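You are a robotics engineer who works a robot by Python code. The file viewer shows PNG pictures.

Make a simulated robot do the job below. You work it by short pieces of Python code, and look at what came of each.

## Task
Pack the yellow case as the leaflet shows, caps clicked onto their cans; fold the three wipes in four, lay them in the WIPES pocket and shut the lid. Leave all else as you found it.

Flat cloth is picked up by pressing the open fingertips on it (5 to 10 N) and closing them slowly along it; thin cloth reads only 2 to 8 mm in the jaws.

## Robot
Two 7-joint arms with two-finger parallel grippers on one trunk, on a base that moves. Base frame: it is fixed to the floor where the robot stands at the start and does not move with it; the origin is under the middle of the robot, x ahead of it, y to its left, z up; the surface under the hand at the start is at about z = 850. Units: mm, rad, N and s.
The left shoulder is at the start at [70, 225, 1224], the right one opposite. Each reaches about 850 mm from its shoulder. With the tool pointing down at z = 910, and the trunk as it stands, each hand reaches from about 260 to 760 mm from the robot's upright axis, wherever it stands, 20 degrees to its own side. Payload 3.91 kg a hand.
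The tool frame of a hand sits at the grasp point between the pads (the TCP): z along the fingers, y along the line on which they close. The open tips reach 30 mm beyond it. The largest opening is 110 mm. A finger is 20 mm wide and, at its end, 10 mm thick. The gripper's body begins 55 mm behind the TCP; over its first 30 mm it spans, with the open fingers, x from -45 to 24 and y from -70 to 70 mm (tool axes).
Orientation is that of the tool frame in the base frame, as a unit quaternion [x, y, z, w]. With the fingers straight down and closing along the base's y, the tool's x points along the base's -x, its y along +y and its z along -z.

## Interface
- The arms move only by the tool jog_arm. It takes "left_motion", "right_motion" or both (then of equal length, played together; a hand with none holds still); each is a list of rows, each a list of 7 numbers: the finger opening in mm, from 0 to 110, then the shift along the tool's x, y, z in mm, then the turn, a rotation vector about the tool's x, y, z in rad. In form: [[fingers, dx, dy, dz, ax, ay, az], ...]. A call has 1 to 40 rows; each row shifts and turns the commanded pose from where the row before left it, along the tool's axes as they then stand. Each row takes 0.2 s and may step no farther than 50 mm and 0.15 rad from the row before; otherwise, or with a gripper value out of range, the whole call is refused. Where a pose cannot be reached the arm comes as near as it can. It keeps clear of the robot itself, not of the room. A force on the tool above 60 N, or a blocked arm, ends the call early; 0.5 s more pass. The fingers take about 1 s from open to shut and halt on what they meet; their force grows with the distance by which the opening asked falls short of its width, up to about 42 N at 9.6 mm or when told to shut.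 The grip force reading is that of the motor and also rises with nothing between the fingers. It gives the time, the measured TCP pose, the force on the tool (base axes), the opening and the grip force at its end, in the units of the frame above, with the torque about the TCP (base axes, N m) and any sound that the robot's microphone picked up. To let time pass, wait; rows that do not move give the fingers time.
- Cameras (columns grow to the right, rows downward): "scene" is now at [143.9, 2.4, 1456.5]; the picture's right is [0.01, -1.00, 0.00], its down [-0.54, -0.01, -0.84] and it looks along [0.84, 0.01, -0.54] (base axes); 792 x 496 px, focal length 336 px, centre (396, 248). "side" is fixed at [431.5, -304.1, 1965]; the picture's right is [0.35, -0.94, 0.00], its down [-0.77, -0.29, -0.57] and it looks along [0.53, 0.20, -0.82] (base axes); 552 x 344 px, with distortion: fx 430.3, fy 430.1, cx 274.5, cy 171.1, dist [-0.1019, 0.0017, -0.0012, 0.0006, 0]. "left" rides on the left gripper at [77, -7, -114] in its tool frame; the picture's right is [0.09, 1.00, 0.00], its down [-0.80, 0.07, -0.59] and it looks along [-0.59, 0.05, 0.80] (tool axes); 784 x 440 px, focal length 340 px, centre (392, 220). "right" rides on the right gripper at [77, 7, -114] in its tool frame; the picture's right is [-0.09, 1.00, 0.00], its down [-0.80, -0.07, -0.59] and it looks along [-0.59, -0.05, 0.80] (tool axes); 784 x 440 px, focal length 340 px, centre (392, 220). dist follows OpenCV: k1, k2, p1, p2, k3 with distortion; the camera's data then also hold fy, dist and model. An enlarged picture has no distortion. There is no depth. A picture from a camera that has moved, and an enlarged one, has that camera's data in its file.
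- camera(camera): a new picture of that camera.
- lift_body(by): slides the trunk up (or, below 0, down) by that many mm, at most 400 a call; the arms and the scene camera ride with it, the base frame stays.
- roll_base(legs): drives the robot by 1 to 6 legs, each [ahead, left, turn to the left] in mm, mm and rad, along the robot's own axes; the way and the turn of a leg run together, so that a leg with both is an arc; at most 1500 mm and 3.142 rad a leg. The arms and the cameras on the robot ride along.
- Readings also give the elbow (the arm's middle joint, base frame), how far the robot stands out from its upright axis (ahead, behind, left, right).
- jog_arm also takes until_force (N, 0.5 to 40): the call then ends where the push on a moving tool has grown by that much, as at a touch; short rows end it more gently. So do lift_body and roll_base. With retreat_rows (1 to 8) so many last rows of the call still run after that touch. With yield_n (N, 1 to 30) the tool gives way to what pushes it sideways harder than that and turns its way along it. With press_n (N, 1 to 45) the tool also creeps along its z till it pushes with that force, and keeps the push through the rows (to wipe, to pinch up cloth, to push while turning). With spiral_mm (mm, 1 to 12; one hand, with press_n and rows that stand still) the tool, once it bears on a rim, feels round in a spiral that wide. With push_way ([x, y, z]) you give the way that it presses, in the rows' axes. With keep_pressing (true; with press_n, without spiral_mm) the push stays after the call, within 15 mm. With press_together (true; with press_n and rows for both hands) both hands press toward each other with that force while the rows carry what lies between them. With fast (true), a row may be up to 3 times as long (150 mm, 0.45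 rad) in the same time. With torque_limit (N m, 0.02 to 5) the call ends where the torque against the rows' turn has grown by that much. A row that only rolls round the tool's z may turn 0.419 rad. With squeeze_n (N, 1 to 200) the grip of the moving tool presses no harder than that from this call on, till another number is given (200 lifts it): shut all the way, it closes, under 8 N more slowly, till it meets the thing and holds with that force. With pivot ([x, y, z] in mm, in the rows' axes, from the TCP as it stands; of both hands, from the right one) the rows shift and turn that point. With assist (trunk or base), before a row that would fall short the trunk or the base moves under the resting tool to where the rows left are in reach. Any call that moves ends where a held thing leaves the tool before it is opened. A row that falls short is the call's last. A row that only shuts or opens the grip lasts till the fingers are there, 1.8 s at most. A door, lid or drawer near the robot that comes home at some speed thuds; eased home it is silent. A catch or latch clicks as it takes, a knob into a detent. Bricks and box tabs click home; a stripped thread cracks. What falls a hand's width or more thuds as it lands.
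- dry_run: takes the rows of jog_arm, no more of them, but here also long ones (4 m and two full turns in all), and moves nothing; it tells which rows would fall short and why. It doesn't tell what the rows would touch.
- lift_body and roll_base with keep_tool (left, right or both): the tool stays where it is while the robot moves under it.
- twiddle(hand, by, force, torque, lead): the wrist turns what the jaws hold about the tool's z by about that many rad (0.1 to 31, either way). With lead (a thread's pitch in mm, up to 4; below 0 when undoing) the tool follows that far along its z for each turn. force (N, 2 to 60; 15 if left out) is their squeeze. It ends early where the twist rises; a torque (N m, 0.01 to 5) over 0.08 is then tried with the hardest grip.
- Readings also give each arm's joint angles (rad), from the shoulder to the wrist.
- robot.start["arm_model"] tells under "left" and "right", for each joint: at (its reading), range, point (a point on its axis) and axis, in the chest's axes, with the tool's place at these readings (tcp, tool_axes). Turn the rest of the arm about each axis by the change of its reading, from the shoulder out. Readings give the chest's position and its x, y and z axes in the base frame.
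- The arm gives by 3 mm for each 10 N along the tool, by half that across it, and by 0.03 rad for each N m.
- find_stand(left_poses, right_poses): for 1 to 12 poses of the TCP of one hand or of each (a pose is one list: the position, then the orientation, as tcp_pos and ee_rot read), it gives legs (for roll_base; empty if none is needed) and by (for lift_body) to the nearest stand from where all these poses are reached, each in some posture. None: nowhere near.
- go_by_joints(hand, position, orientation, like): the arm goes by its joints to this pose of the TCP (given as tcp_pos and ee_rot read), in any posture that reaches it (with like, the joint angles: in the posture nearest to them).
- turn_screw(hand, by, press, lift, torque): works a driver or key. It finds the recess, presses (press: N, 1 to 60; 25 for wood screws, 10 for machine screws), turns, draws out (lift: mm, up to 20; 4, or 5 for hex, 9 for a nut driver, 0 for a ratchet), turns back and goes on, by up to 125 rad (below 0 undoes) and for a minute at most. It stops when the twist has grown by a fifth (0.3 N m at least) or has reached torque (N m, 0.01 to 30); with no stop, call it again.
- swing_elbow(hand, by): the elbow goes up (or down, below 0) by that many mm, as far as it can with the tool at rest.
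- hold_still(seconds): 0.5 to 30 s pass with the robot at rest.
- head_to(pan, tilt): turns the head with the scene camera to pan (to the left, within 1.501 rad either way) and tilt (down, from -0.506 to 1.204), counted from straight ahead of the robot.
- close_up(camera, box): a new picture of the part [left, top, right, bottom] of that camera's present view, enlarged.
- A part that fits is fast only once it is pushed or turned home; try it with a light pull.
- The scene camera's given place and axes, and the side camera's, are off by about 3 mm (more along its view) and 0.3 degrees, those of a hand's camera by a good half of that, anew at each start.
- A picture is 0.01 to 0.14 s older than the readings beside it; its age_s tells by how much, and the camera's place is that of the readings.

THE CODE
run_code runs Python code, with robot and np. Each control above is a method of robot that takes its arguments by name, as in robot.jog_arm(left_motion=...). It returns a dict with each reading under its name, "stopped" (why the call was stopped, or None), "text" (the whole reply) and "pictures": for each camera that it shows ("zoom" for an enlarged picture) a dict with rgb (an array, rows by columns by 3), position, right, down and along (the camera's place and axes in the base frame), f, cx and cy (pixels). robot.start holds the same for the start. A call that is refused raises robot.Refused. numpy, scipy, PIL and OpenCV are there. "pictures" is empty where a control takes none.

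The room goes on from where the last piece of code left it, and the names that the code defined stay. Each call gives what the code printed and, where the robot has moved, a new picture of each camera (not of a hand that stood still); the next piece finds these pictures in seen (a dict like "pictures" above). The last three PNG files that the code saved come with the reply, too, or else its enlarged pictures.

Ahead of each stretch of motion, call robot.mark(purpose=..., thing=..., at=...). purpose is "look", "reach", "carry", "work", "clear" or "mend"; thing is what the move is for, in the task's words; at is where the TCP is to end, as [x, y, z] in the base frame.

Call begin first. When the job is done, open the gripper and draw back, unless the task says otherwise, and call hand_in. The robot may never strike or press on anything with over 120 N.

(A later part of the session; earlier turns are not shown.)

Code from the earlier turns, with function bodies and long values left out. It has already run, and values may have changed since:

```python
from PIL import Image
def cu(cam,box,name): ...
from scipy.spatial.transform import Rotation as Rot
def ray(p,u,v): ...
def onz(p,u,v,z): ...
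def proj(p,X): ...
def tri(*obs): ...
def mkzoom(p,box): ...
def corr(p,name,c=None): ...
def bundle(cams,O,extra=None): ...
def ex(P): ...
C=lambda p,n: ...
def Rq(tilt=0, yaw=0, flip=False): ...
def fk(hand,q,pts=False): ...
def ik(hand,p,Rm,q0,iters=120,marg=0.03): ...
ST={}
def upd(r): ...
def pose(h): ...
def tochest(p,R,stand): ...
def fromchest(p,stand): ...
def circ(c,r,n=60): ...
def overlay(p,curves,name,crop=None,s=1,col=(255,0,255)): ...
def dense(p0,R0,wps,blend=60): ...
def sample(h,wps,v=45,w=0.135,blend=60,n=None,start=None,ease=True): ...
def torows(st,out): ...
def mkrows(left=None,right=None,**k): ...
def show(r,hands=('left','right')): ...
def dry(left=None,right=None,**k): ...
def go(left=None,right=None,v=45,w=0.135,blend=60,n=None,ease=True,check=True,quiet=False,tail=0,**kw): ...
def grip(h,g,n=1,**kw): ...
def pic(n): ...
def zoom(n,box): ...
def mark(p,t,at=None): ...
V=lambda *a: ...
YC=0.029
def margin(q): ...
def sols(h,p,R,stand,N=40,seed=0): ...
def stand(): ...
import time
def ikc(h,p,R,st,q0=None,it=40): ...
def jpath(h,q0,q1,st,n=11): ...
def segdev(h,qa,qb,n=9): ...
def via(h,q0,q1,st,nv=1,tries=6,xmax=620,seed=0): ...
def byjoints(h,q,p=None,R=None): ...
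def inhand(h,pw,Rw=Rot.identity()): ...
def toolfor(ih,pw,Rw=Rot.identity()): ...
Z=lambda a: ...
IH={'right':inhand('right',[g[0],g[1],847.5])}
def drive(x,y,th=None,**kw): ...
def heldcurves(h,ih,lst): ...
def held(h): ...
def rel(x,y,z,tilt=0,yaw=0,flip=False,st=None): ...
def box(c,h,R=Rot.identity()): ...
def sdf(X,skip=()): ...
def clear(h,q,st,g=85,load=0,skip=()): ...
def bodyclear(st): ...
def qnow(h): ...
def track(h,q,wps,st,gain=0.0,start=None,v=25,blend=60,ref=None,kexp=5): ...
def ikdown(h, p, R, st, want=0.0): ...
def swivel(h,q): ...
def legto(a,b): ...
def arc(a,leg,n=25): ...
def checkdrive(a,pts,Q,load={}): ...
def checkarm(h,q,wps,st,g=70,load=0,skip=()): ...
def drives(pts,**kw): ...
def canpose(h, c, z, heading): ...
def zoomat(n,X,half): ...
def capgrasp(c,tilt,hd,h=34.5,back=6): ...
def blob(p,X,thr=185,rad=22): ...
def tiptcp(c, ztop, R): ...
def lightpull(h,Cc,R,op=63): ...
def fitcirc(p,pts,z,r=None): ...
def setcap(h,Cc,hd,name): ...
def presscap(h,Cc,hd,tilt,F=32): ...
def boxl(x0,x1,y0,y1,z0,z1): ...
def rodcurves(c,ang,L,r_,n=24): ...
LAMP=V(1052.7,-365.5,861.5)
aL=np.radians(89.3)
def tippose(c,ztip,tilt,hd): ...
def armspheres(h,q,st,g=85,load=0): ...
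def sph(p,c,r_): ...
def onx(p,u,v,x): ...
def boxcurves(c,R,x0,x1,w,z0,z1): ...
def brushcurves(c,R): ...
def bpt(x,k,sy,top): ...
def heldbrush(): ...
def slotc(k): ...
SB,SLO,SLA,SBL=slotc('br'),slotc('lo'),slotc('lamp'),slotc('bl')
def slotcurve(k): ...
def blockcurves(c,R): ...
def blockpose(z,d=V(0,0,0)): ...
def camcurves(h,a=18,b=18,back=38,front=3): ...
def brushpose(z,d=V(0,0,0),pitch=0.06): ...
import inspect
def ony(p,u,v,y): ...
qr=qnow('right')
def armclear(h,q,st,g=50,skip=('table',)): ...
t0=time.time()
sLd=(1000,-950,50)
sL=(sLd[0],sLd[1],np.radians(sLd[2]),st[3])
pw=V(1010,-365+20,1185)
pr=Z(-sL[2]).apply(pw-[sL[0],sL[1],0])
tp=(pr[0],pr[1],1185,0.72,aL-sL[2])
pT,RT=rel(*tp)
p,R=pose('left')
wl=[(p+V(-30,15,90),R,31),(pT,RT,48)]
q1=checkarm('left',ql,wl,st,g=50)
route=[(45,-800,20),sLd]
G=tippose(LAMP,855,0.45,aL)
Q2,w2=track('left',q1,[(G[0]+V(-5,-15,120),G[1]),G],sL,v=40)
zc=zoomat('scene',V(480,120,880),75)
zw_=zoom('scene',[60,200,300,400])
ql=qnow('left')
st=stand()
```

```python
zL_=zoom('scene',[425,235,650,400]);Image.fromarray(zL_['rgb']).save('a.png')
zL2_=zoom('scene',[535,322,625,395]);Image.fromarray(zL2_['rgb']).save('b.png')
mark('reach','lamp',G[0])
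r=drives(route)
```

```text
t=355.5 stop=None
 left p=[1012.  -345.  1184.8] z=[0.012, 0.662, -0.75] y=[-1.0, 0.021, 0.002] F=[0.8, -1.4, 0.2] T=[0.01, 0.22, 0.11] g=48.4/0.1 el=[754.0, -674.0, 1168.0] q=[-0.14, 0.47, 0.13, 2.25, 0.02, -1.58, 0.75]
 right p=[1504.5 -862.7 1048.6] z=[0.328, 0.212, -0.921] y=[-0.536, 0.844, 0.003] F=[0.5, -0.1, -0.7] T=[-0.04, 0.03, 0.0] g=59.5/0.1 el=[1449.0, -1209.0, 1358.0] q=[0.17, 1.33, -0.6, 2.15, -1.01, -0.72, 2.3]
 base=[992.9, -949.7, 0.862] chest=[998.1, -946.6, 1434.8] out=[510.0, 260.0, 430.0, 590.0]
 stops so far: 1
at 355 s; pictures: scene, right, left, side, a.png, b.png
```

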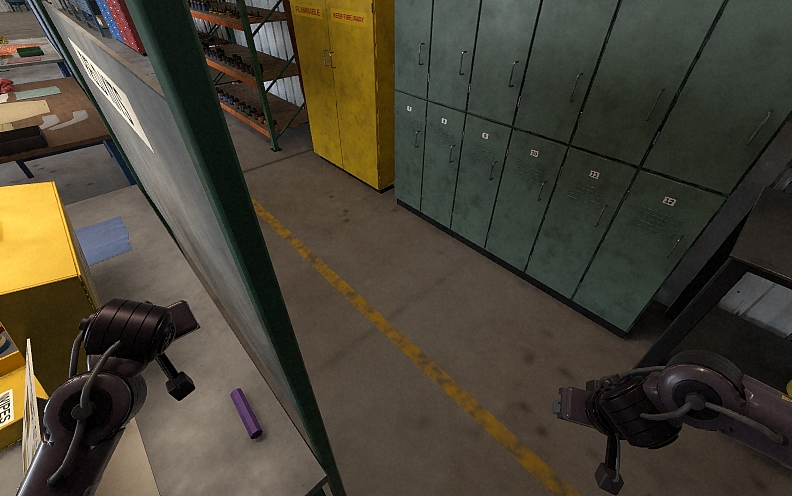

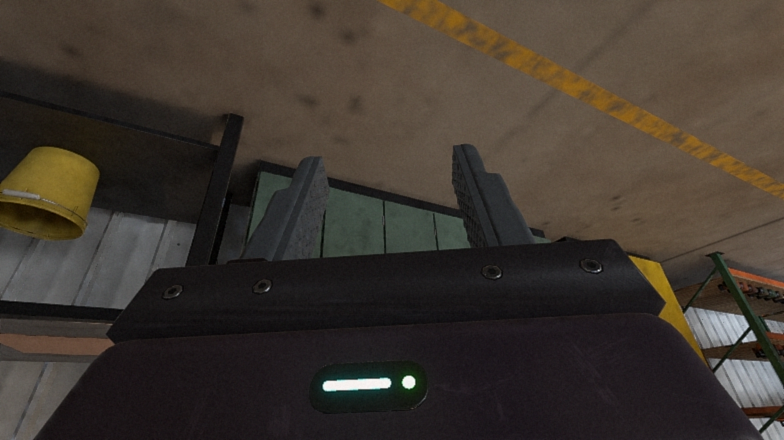

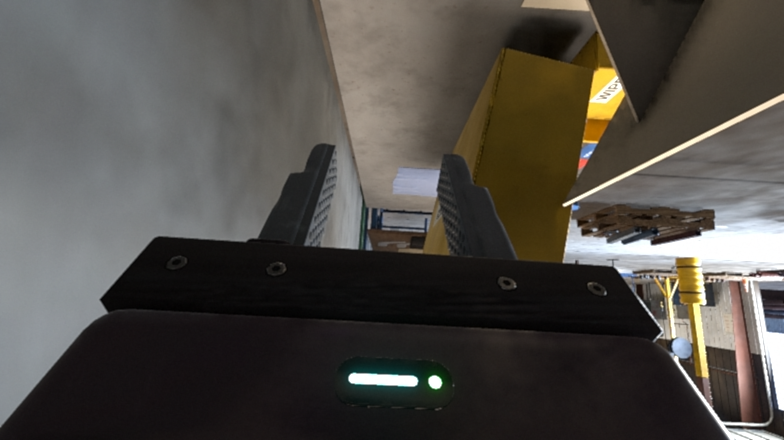

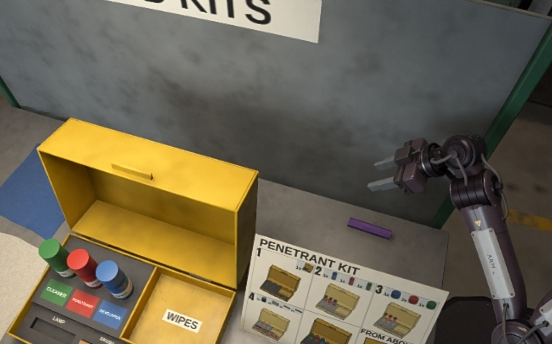

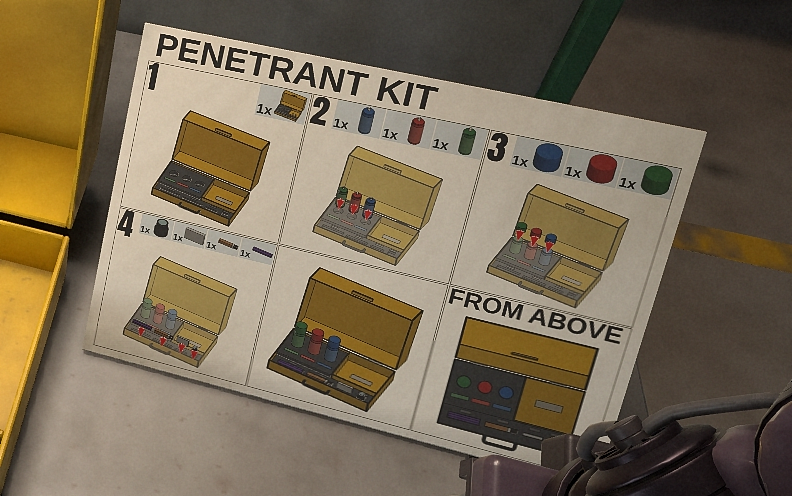

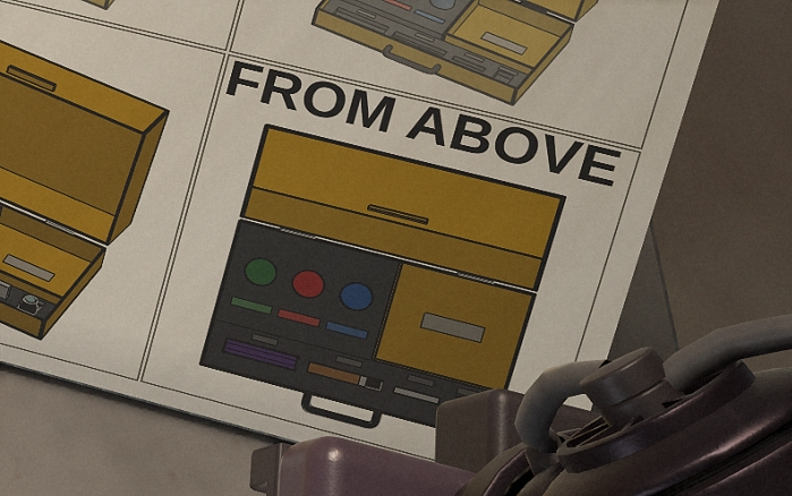

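```python
zl1=zoomat('scene',LAMP,42);overlay(zl1,rodcurves(LAMP,aL,123,13.5),'a.png')
zl2=zoomat('side',LAMP,30);overlay(zl2,rodcurves(LAMP,aL,123,13.5),'b.png')
sL=stand();ql=qnow('left')
G=tippose(LAMP,855,0.45,aL);print(G[0])
Q2,w2=track('left',ql,[(G[0]+V(-5,-15,120),G[1]),G],sL,v=40)
for q in Q2[::2]:
    X,r_=armspheres('left',q,sL,50,0);D=sdf(X)
    print({k:(round(float((D[k]-r_).min())),int((D[k]-r_).argmin())) for k in('board','post','leaflet','lid')})
p=pic('scene')
for uv in [(324,474),(260,355),(180,245)]: print(onz(p,*uv,848))
for uv in [(135,420),(158,495)]: print(onz(p,*uv,848))
```

```text
[1052.6 -370.9  885.7]
{'board': (50, 12), 'post': (69, 9), 'leaflet': (72, 5), 'lid': (252, 23)}
{'board': (34, 12), 'post': (55, 9), 'leaflet': (62, 5), 'lid': (280, 23)}
{'board': (20, 12), 'post': (45, 9), 'leaflet': (51, 6), 'lid': (295, 14)}
{'board': (14, 12), 'post': (46, 9), 'leaflet': (40, 5), 'lid': (295, 14)}
[1124.2 -580.2  848. ]
[1140.3 -231.4  848. ]
[1108.8  400.7  848. ]
[ 853. -205.  848.]
[ 857.7 -397.2  848. ]
at 355 s; pictures: a.png, b.png
```

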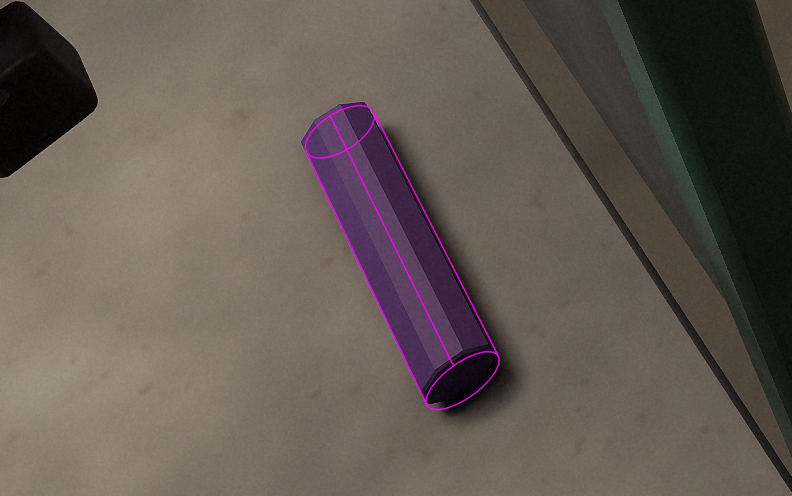

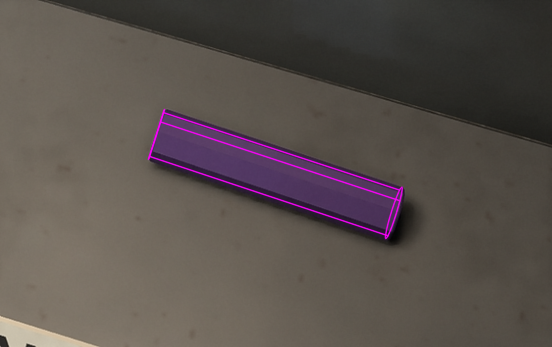

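```python
im=Image.fromarray(zL2_['rgb']).crop((200,320,400,410)).resize((1200,540),Image.LANCZOS)
im=Image.fromarray(np.clip(np.array(im).astype(float)*2.2,0,255).astype(np.uint8));im.save('a.png')
e1=zoomat('scene',LAMP+V(0,-55,0),16);Image.fromarray(np.clip(e1['rgb']*2.0,0,255).astype(np.uint8)).save('b.png')
for k in ['z_l','zlamp','zl','zA','zR1','zR2','zC2','zC3','z_p']:
    v_=globals()[k]
    if isinstance(v_,dict) and 'rgb' in v_: print(k,np.round(v_['position']),np.round(v_['along'],2),round(v_['f']))
```

```text
z_l [ 118.   60. 1449.] [ 0.6  0.5 -0.6] 574
zlamp [1023. -524. 1070.] [ 0.1  0.9 -0.4] 1151
zl [ 432. -304. 1964.] [ 0.5  0.2 -0.8] 2395
zA [ 144.    2. 1456.] [ 0.8  0.  -0.5] 782
zR1 [ 293.  -62. 1397.] [ 0.6 -0.1 -0.8] 651
zR2 [ 293.  -62. 1397.] [ 0.6 -0.1 -0.8] 998
zC2 [ 128.  -44. 1449.] [ 0.7 -0.4 -0.6] 1281
zC3 [ 128.  -44. 1449.] [ 0.7 -0.4 -0.6] 877
z_p [ 118.   60. 1449.] [ 0.6  0.5 -0.6] 2659
at 355 s; pictures: a.png, b.png
```

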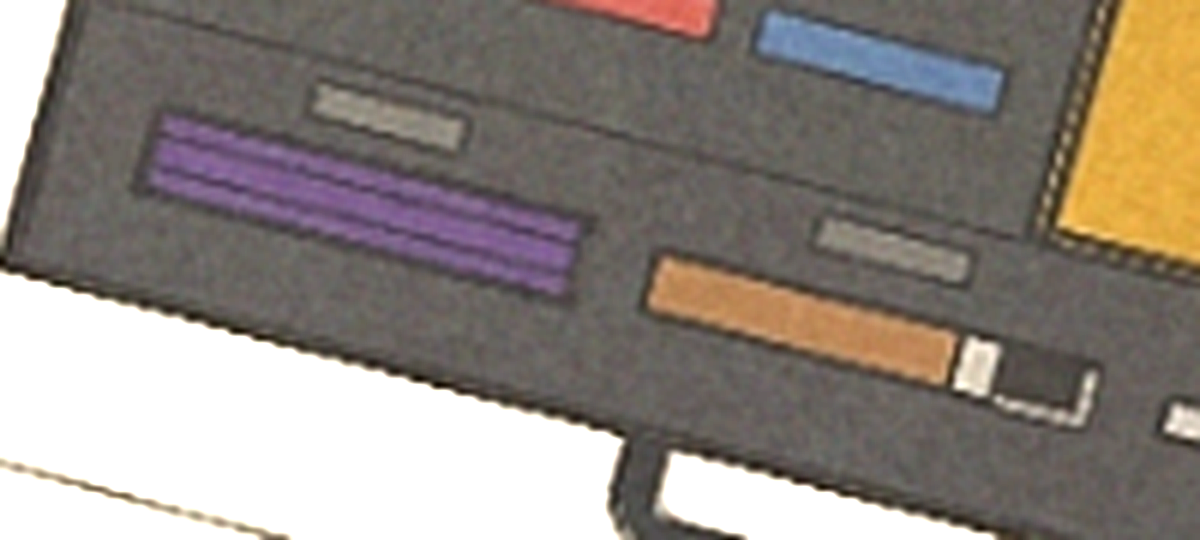

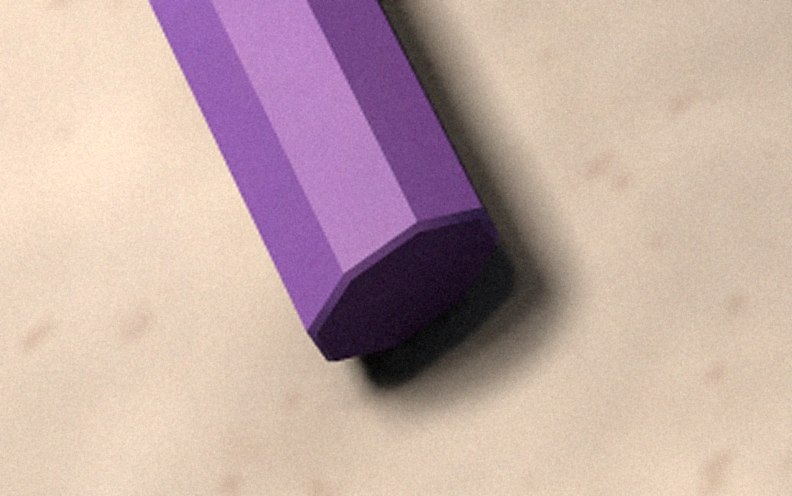

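```python
LAMP=LAMP+V(0,1.0,0)
G=tippose(LAMP,854.5,0.45,aL)
pre=(G[0]+V(0,-3,42),G[1],46)
wl=[(G[0]+V(-6,-12,130),G[1],46),pre]
q2=checkarm('left',qnow('left'),wl,stand(),g=48,skip=('table',))
mark('reach','lamp',G[0])
r=go(left=wl,v=38)
zl3=zoom('left',[250,20,540,200]);overlay(zl3,rodcurves(LAMP,aL,123,13.5),'a.png')
```

```text
left worst 0.0 clear (13, 'board', 12) end (13, 'board', 12) [-0.12, 0.37, -0.17, 1.64, 0.08, -1.19, 0.89] margin 0.3
t=357.6 stop=None
 left p=[1052.3 -373.3  926.7] z=[0.003, 0.434, -0.901] y=[-1.0, 0.009, 0.001] F=[1.4, -0.1, -0.1] T=[-0.16, 0.24, 0.03] g=45.4/0.1 el=[784.0, -696.0, 1152.0] q=[-0.13, 0.35, -0.14, 1.65, 0.09, -1.18, 0.85]
 base=[993.0, -949.7, 0.862] chest=[997.9, -946.9, 1434.9] out=[510.0, 260.0, 390.0, 590.0]
 left joints allow a turn about the tool's z of: [6.109, -1.92]
 stops so far: 1
  err left [-0.3 -0.4 -0.5] [-0.001, 0.001, 0.004]
at 358 s; pictures: scene, left, side, a.png
```

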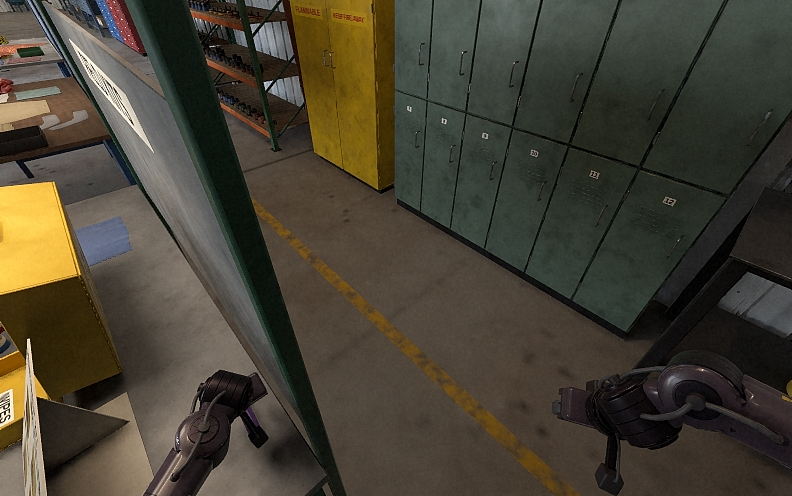

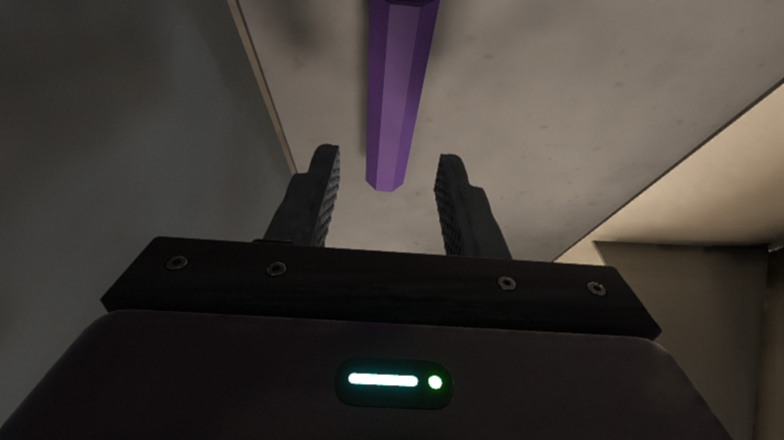

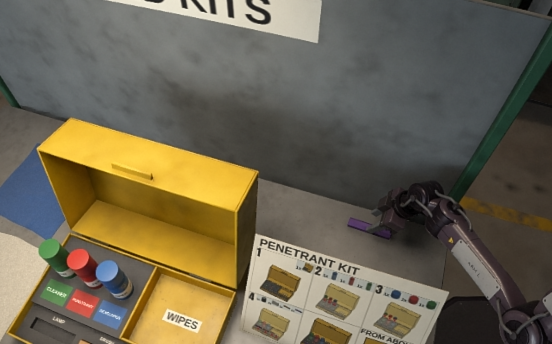

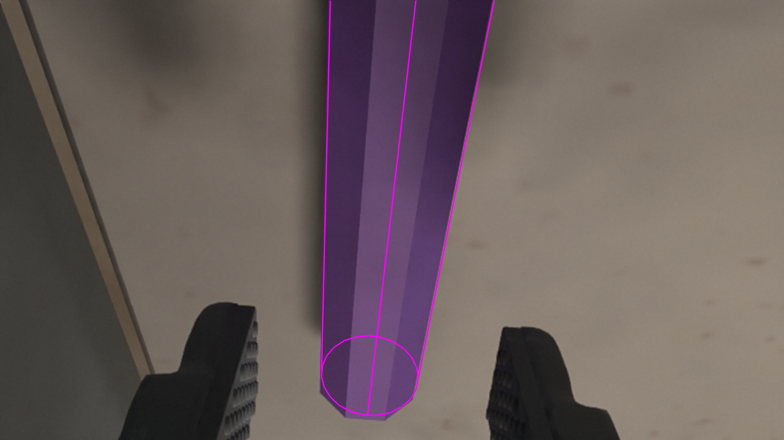

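```python
mark('reach','lamp',G[0])
r=go(left=[(G[0],G[1],42)],v=14,until_force=7)
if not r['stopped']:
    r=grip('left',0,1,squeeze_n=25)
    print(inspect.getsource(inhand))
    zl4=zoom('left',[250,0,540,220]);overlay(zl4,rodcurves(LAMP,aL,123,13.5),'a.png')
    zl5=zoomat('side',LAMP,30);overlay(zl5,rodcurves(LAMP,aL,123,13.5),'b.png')
```

```text
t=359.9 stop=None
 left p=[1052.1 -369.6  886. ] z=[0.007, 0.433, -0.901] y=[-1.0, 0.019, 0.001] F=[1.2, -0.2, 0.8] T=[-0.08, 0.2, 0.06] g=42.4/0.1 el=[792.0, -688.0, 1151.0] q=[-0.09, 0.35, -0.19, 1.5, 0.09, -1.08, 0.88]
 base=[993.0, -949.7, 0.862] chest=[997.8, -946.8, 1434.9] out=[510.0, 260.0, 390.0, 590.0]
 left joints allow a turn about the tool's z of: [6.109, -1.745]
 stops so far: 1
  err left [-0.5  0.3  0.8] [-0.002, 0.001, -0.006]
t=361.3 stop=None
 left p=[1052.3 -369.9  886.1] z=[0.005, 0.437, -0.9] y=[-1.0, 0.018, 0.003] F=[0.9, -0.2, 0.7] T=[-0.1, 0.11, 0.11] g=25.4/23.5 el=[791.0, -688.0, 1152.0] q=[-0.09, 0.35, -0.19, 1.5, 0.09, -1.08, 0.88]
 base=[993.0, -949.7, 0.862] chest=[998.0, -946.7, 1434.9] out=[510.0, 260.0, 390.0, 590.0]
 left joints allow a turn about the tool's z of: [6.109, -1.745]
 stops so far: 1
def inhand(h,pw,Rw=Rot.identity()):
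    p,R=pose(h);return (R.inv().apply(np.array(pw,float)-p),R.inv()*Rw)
at 361 s; pictures: scene, left, side, a.png, b.png
```

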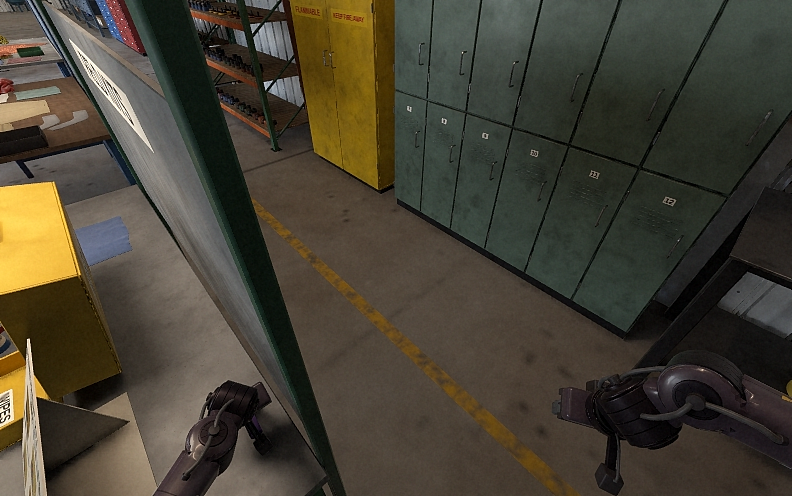

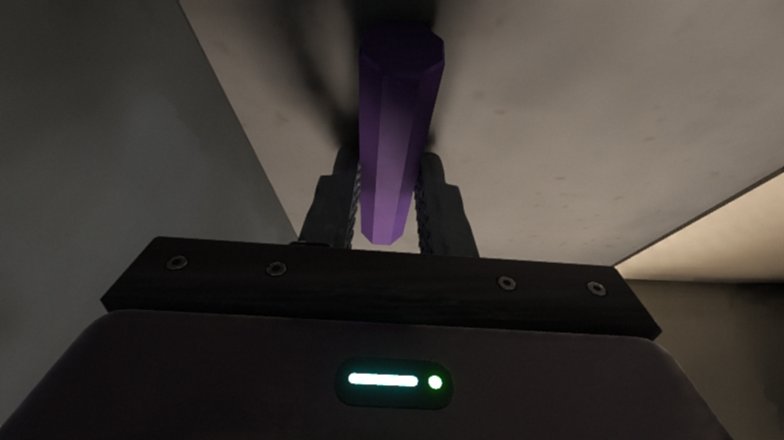

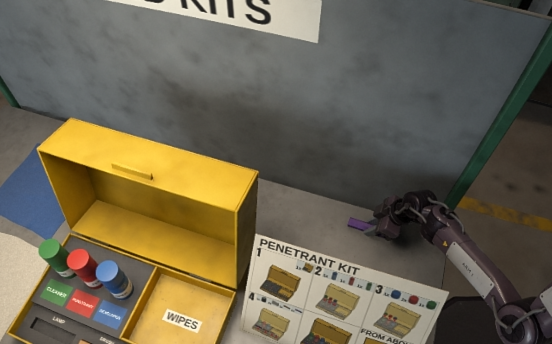

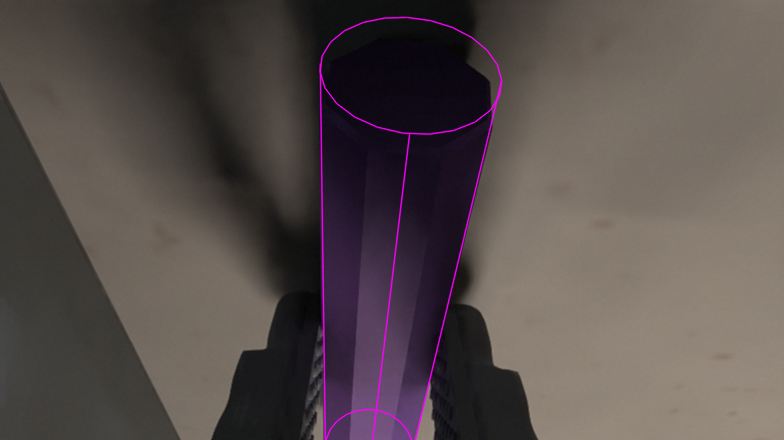

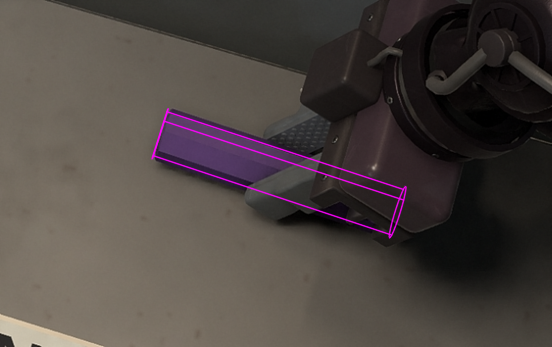

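```python
p,R=pose('left')
ax=np.arctan2(R.as_matrix()[1,1],R.as_matrix()[0,1])-np.pi/2;print(ax,aL)
IH['left']=inhand('left',LAMP+V(-0.2,1.0,0),Z(ax));print(IH['left'][0])
def lamppose(z,d=V(0,0,0),pitch=0.0): return toolfor(IH['left'],V(SLA[0],SLA[1],z)+d,Z(YC+np.pi/2)*Rot.from_euler('y',-pitch))
def heldlamp():
    c,R=held('left');return [c+R.apply(cv) for cv in rodcurves(V(0,0,0),0,123,13.5)]
sL=stand();ql=qnow('left');qr=qnow('right')
TP=(V(1010,-345,1215),Rq(0.68,aL))
wl=[(p+V(-6,-8,110),R),TP]
q1=checkarm('left',ql,wl,sL,g=27,skip=('table',))
c=TP[0]+TP[1].apply(IH['left'][0]);Rl=TP[1]*IH['left'][1];print([c+Rl.apply([s*61,0,-14]) for s in(-1,1)])
for sFd in [(40,-20,15),(50,40,10),(30,-60,20)]:
    route=[(45,-800,20),sFd]
    sF=checkdrive(sL,route,{'left':q1,'right':qr},{'left':75})
    q2=checkarm('left',q1,[lamppose(980,V(-10,0,0)),lamppose(905),lamppose(885)],sF,g=27,skip=('case',))
```

```text
1.5525722062015377 1.5585790220309363
[ 5.  -0.2 24.9]
  left worst 0.0 clear (17, 'board', 12) end (55, 'board', 12) [-0.04, 0.39, 0.16, 2.26, -0.01, -1.72, 0.67] margin 0.25
[array([1009.6, -389.5, 1165.1]), array([1011.1, -270.6, 1192.6])]
 to (45, -800) leg [-701.9, 670.01, -0.51] body (63, 'legR') {'left': (23, 'leaflet', 26), 'right': (291, 'board', 14)}
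 to (40, -20) leg [229.85, 745.64, -0.09] body (112, 'legR') {'left': (228, 'cans', 20), 'right': (143, 'case', 23)}
  left worst 0.0 clear (32, 'table', 20) end (32, 'table', 20) [0.32, 0.26, -0.73, 1.27, 0.18, -1.54, 1.79] margin 0.18
 to (45, -800) leg [-701.9, 670.01, -0.51] body (63, 'legR') {'left': (23, 'leaflet', 26), 'right': (291, 'board', 14)}
 to (50, 40) leg [222.52, 811.11, -0.17] body (116, 'legR') {'left': (197, 'cans', 26), 'right': (132, 'case', 23)}
  left worst 0.0 clear (32, 'table', 20) end (32, 'table', 20) [0.26, 0.29, -0.77, 1.38, 0.18, -1.62, 1.93] margin 0.12
 to (45, -800) leg [-701.9, 670.01, -0.51] body (63, 'legR') {'left': (23, 'leaflet', 26), 'right': (291, 'board', 14)}
 to (30, -60) leg [239.0, 700.5, 0.0] body (108, 'legR') {'left': (243, 'case', 26), 'right': (141, 'case', 23)}
  left worst 0.0 clear (32, 'table', 20) end (32, 'table', 20) [0.42, 0.19, -0.73, 1.12, 0.16, -1.47, 1.7] margin 0.22
at 361 s; pictures: none, as the robot has not moved
```

```python
mark('carry','lamp',lamppose(885)[0])
r=go(left=wl,v=40)
assert not r['stopped'] and ST['left_grip_width']>20
route=[(45,-800,20),(40,0,13)]
sF=checkdrive(stand(),route,{'left':qnow('left'),'right':qnow('right')},{'left':60})
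zl6=zoom('left',[250,0,540,260]);overlay(zl6,heldlamp(),'a.png')
```

```text
t=364.4 stop=None
 left p=[1009.1 -344.9 1213.6] z=[0.009, 0.625, -0.78] y=[-1.0, 0.009, -0.004] F=[0.2, -0.2, -0.7] T=[-0.1, 0.26, 0.13] g=25.2/24.1 el=[791.0, -670.0, 1156.0] q=[-0.04, 0.37, 0.18, 2.26, -0.02, -1.71, 0.65]
 base=[993.0, -949.7, 0.862] chest=[997.8, -946.6, 1435.1] out=[500.0, 260.0, 420.0, 590.0]
 left joints allow a turn about the tool's z of: [0.349, -2.793]
 stops so far: 1
  err left [-0.9  0.1 -1.4] [-0.004, -0.004, 0.003]
 to (45, -800) leg [-701.9, 670.01, -0.51] body (63, 'legR') {'left': (39, 'leaflet', 26), 'right': (291, 'board', 14)}
 to (40, 0) leg [222.56, 768.95, -0.12] body (115, 'legR') {'left': (222, 'cans', 20), 'right': (141, 'case', 23)}
at 364 s; pictures: scene, left, side, a.png
```

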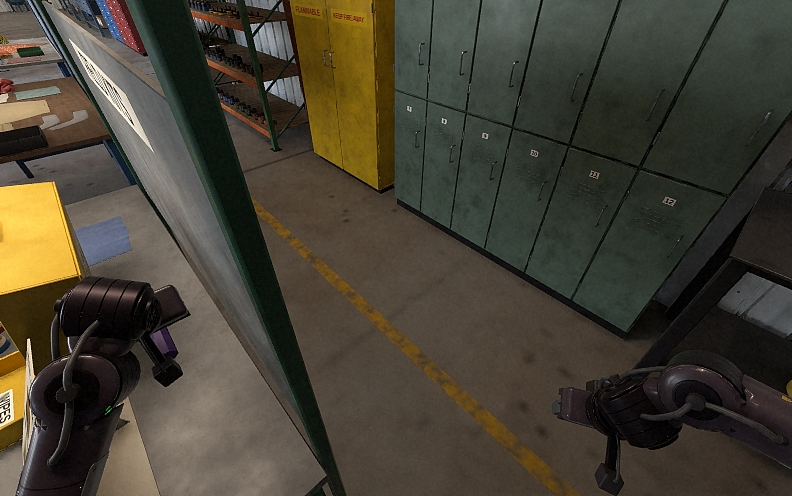

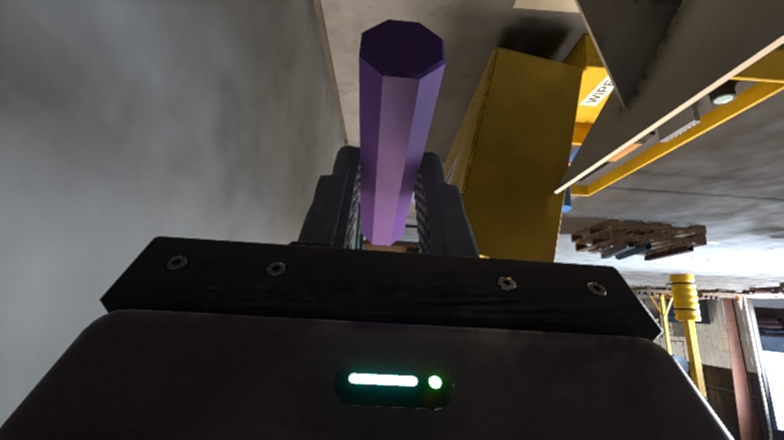

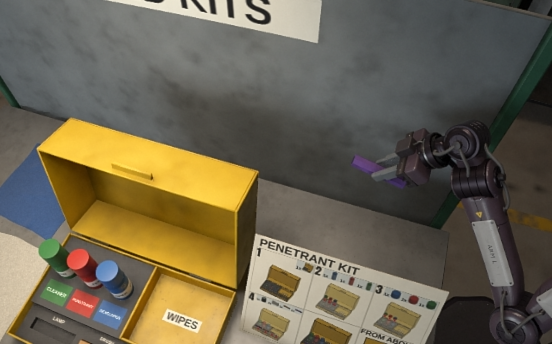

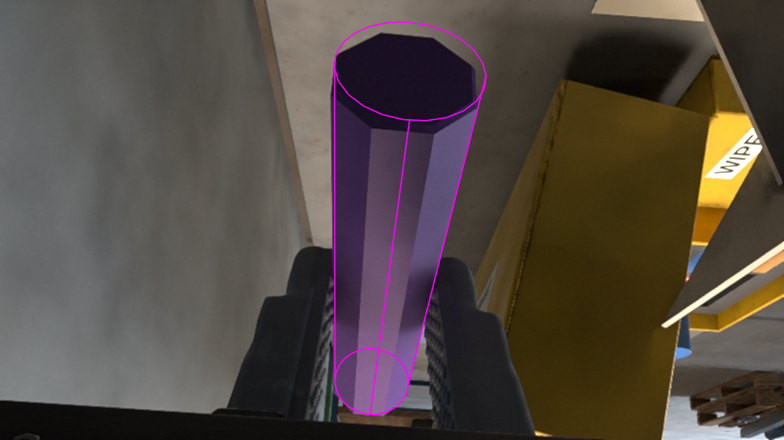

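```python
zlA=zoomat('side',held('left')[0],36);overlay(zlA,heldlamp(),'b.png')
mark('carry','lamp',lamppose(885)[0])
r=drives(route)
zlB=zoomat('scene',held('left')[0],70);overlay(zlB,heldlamp(),'a.png')
zlC=zoomat('scene',SLA,45);overlay(zlC,slotcurve('lamp'),'c.png')
```

```text
t=374.0 stop=None
 left p=[ 404.   481.  1213.9] z=[0.373, 0.5, -0.781] y=[-0.805, 0.594, -0.005] F=[0.0, -0.6, -1.6] T=[0.05, 0.03, 0.08] g=25.2/23.3 el=[37.0, 345.0, 1156.0] q=[-0.04, 0.37, 0.19, 2.26, -0.02, -1.71, 0.65]
 right p=[ 501.1 -229.1 1048.9] z=[0.39, -0.022, -0.921] y=[0.061, 0.998, 0.002] F=[2.1, -0.1, 0.2] T=[-0.08, 0.35, 0.11] g=59.5/0.0 el=[254.0, -478.0, 1358.0] q=[0.17, 1.33, -0.6, 2.15, -1.01, -0.72, 2.3]
 base=[42.2, -0.9, 0.237] chest=[41.9, 0.1, 1435.1] out=[500.0, 260.0, 420.0, 590.0]
 stops so far: 1
at 374 s; pictures: scene, right, left, side, b.png, a.png, c.png
```

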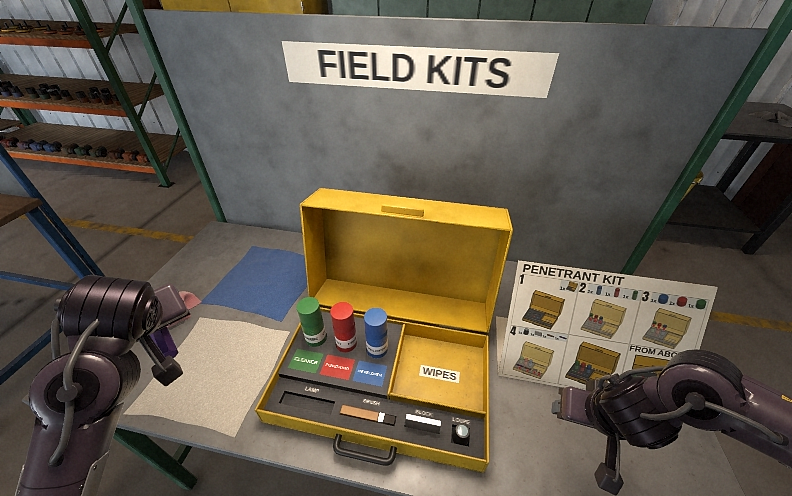

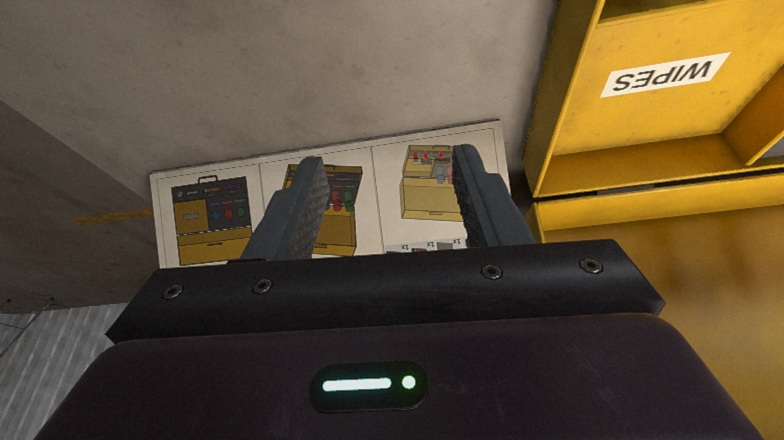

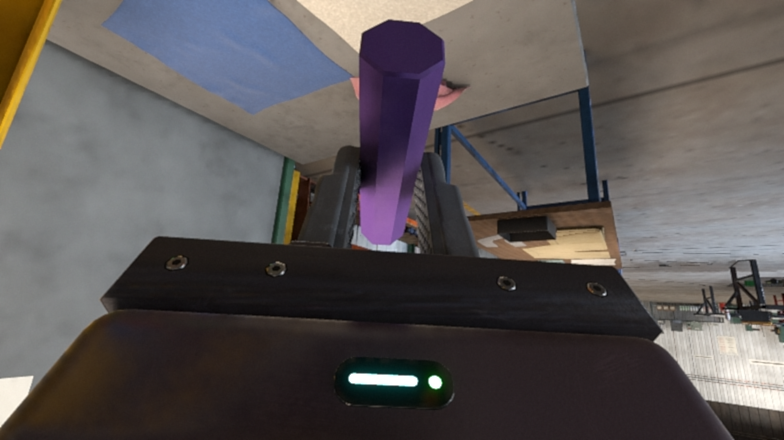

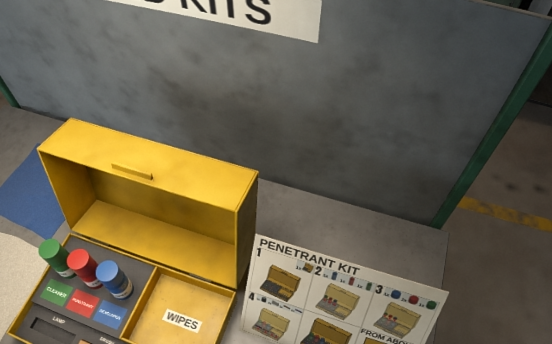

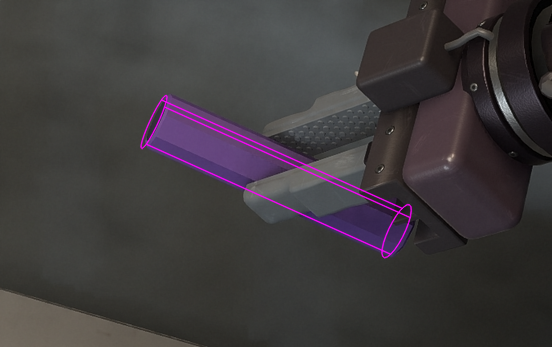

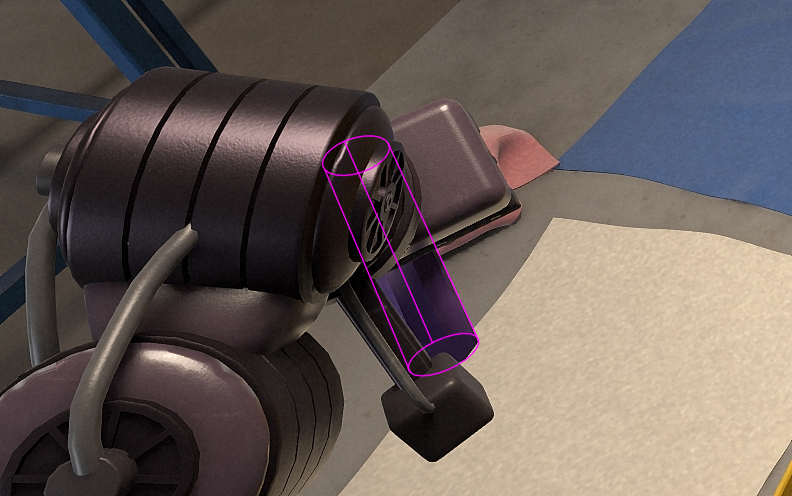

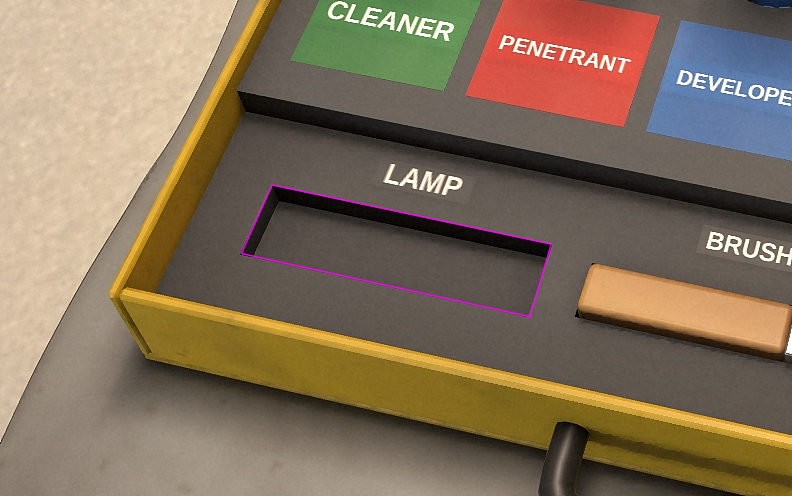

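```python
st=stand()
wl=[lamppose(985,V(-10,10,0)),lamppose(902)]
q2=checkarm('left',qnow('left'),wl,st,g=27,skip=('case',))
mark('carry','lamp',lamppose(885)[0])
r=go(left=wl,v=40)
zlD=zoom('left',[230,0,560,260]);overlay(zlD,heldlamp()+slotcurve('lamp'),'a.png')
zlE=zoomat('scene',SLA,45);overlay(zlE,heldlamp()+slotcurve('lamp'),'b.png')
zlF=zoomat('side',SLA,35);overlay(zlF,heldlamp()+slotcurve('lamp'),'c.png');print(held('left')[0],SLA)
```

```text
left worst 0.0 clear (49, 'table', 20) end (49, 'table', 20) [0.3, 0.29, -0.74, 1.36, 0.18, -1.62, 1.82] margin 0.17
t=377.4 stop=None
 left p=[477.4 301.5 927.3] z=[-0.012, 0.438, -0.899] y=[-1.0, -0.027, -0.001] F=[-0.8, -0.1, -3.6] T=[0.15, 0.01, -0.13] g=25.2/23.4 el=[140.0, 328.0, 1163.0] q=[0.32, 0.29, -0.74, 1.36, 0.22, -1.61, 1.78]
 base=[42.2, -0.8, 0.237] chest=[42.8, -1.3, 1435.1] out=[550.0, 260.0, 380.0, 590.0]
 left joints allow a turn about the tool's z of: [6.283, -2.443]
 stops so far: 1
  err left [ 1.  -0.2  0.7] [0.002, -0.003, -0.002]
[477.4 308.  902.7] [476.3 308.1 878.4]
at 377 s; pictures: scene, left, side, a.png, b.png, c.png
```

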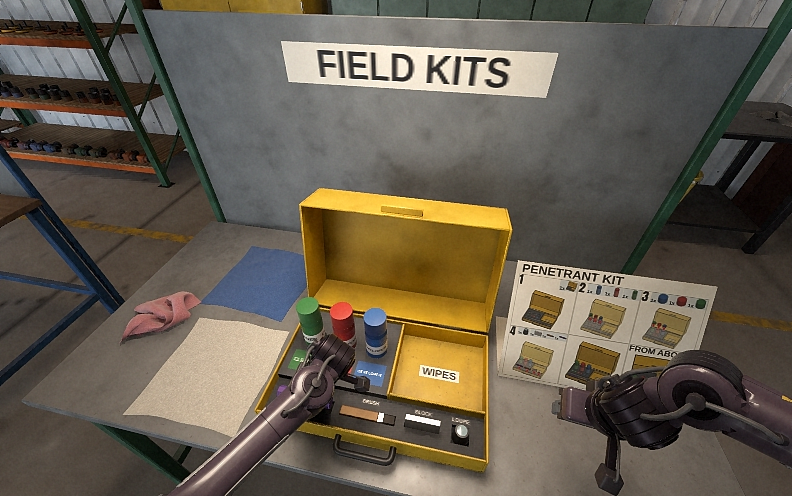

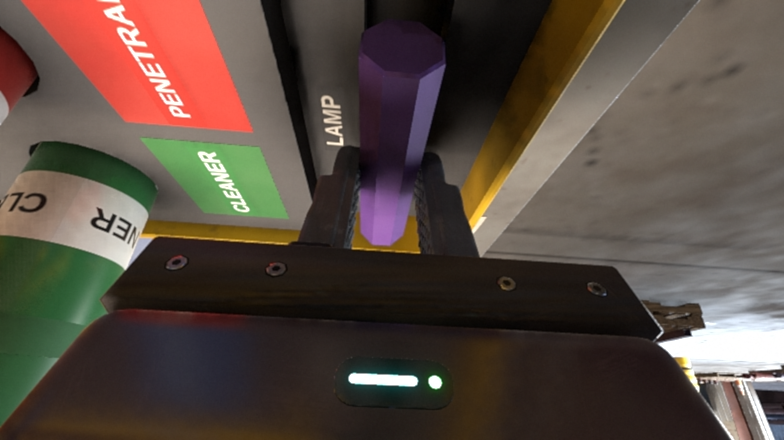

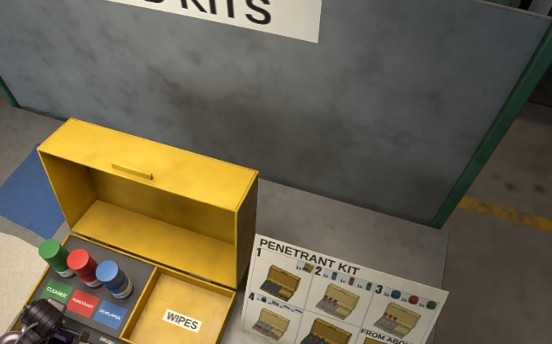

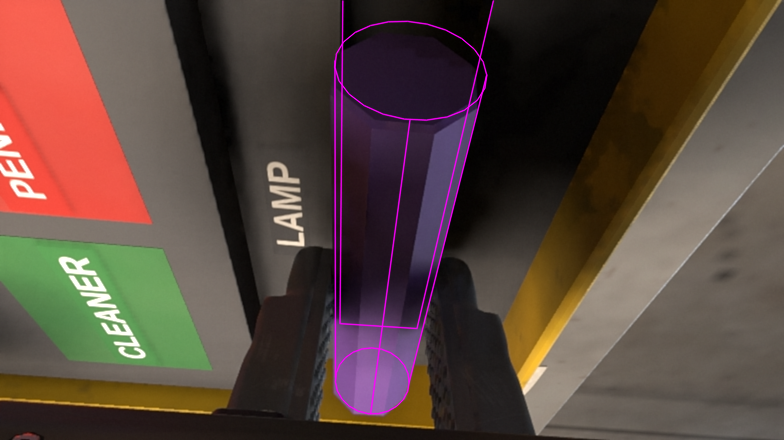

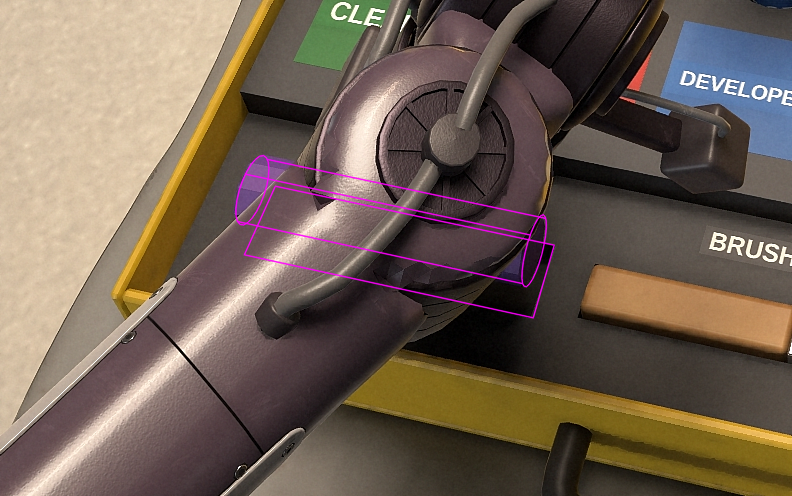

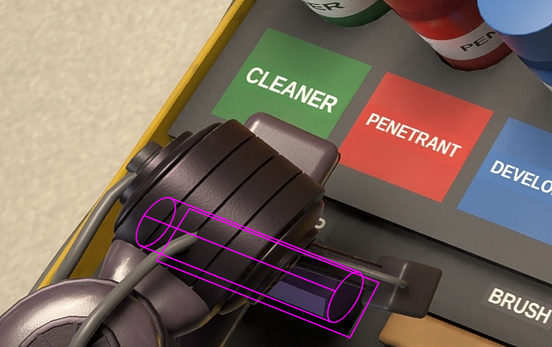

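```python
tp=lamppose(881,V(-0.3,-0.8,0))
mark('carry','lamp',tp[0])
r=go(left=[tp],v=6,until_force=6,ease=False);print(held('left')[0])
zlE=zoomat('scene',SLA,45);overlay(zlE,heldlamp()+slotcurve('lamp'),'b.png')
zlD=zoom('left',[230,0,560,260]);Image.fromarray(np.clip(zlD['rgb']*1.6,0,255).astype(np.uint8)).save('a.png')
```

```text
t=379.0 stop=stopped in row 4 (left hand): the force on the tool changed by as much as was asked; the commanded pose now lies on the row's line, as far along as the tool got
 left p=[476.5 300.7 911.3] z=[-0.013, 0.439, -0.898] y=[-1.0, -0.029, 0.001] F=[-1.0, 0.5, -2.9] T=[0.16, -0.18, 0.02] g=25.2/23.6 el=[141.0, 324.0, 1162.0] q=[0.32, 0.27, -0.74, 1.3, 0.22, -1.57, 1.79]
 base=[42.2, -0.8, 0.237] chest=[42.9, -1.3, 1435.0] out=[550.0, 260.0, 370.0, 590.0]
 left joints allow a turn about the tool's z of: [6.283, -2.443]
 stops so far: 1
 stopped in row 4 (left hand): the force on the tool changed by as much as was asked; the commanded pose now lies on the row's line, as far along as the tool got
  err left [ 0.4 -0.2  5.7] [0.003, -0.002, 0.0]
[476.4 307.2 886.7]
at 379 s; pictures: scene, left, side, b.png, a.png
```

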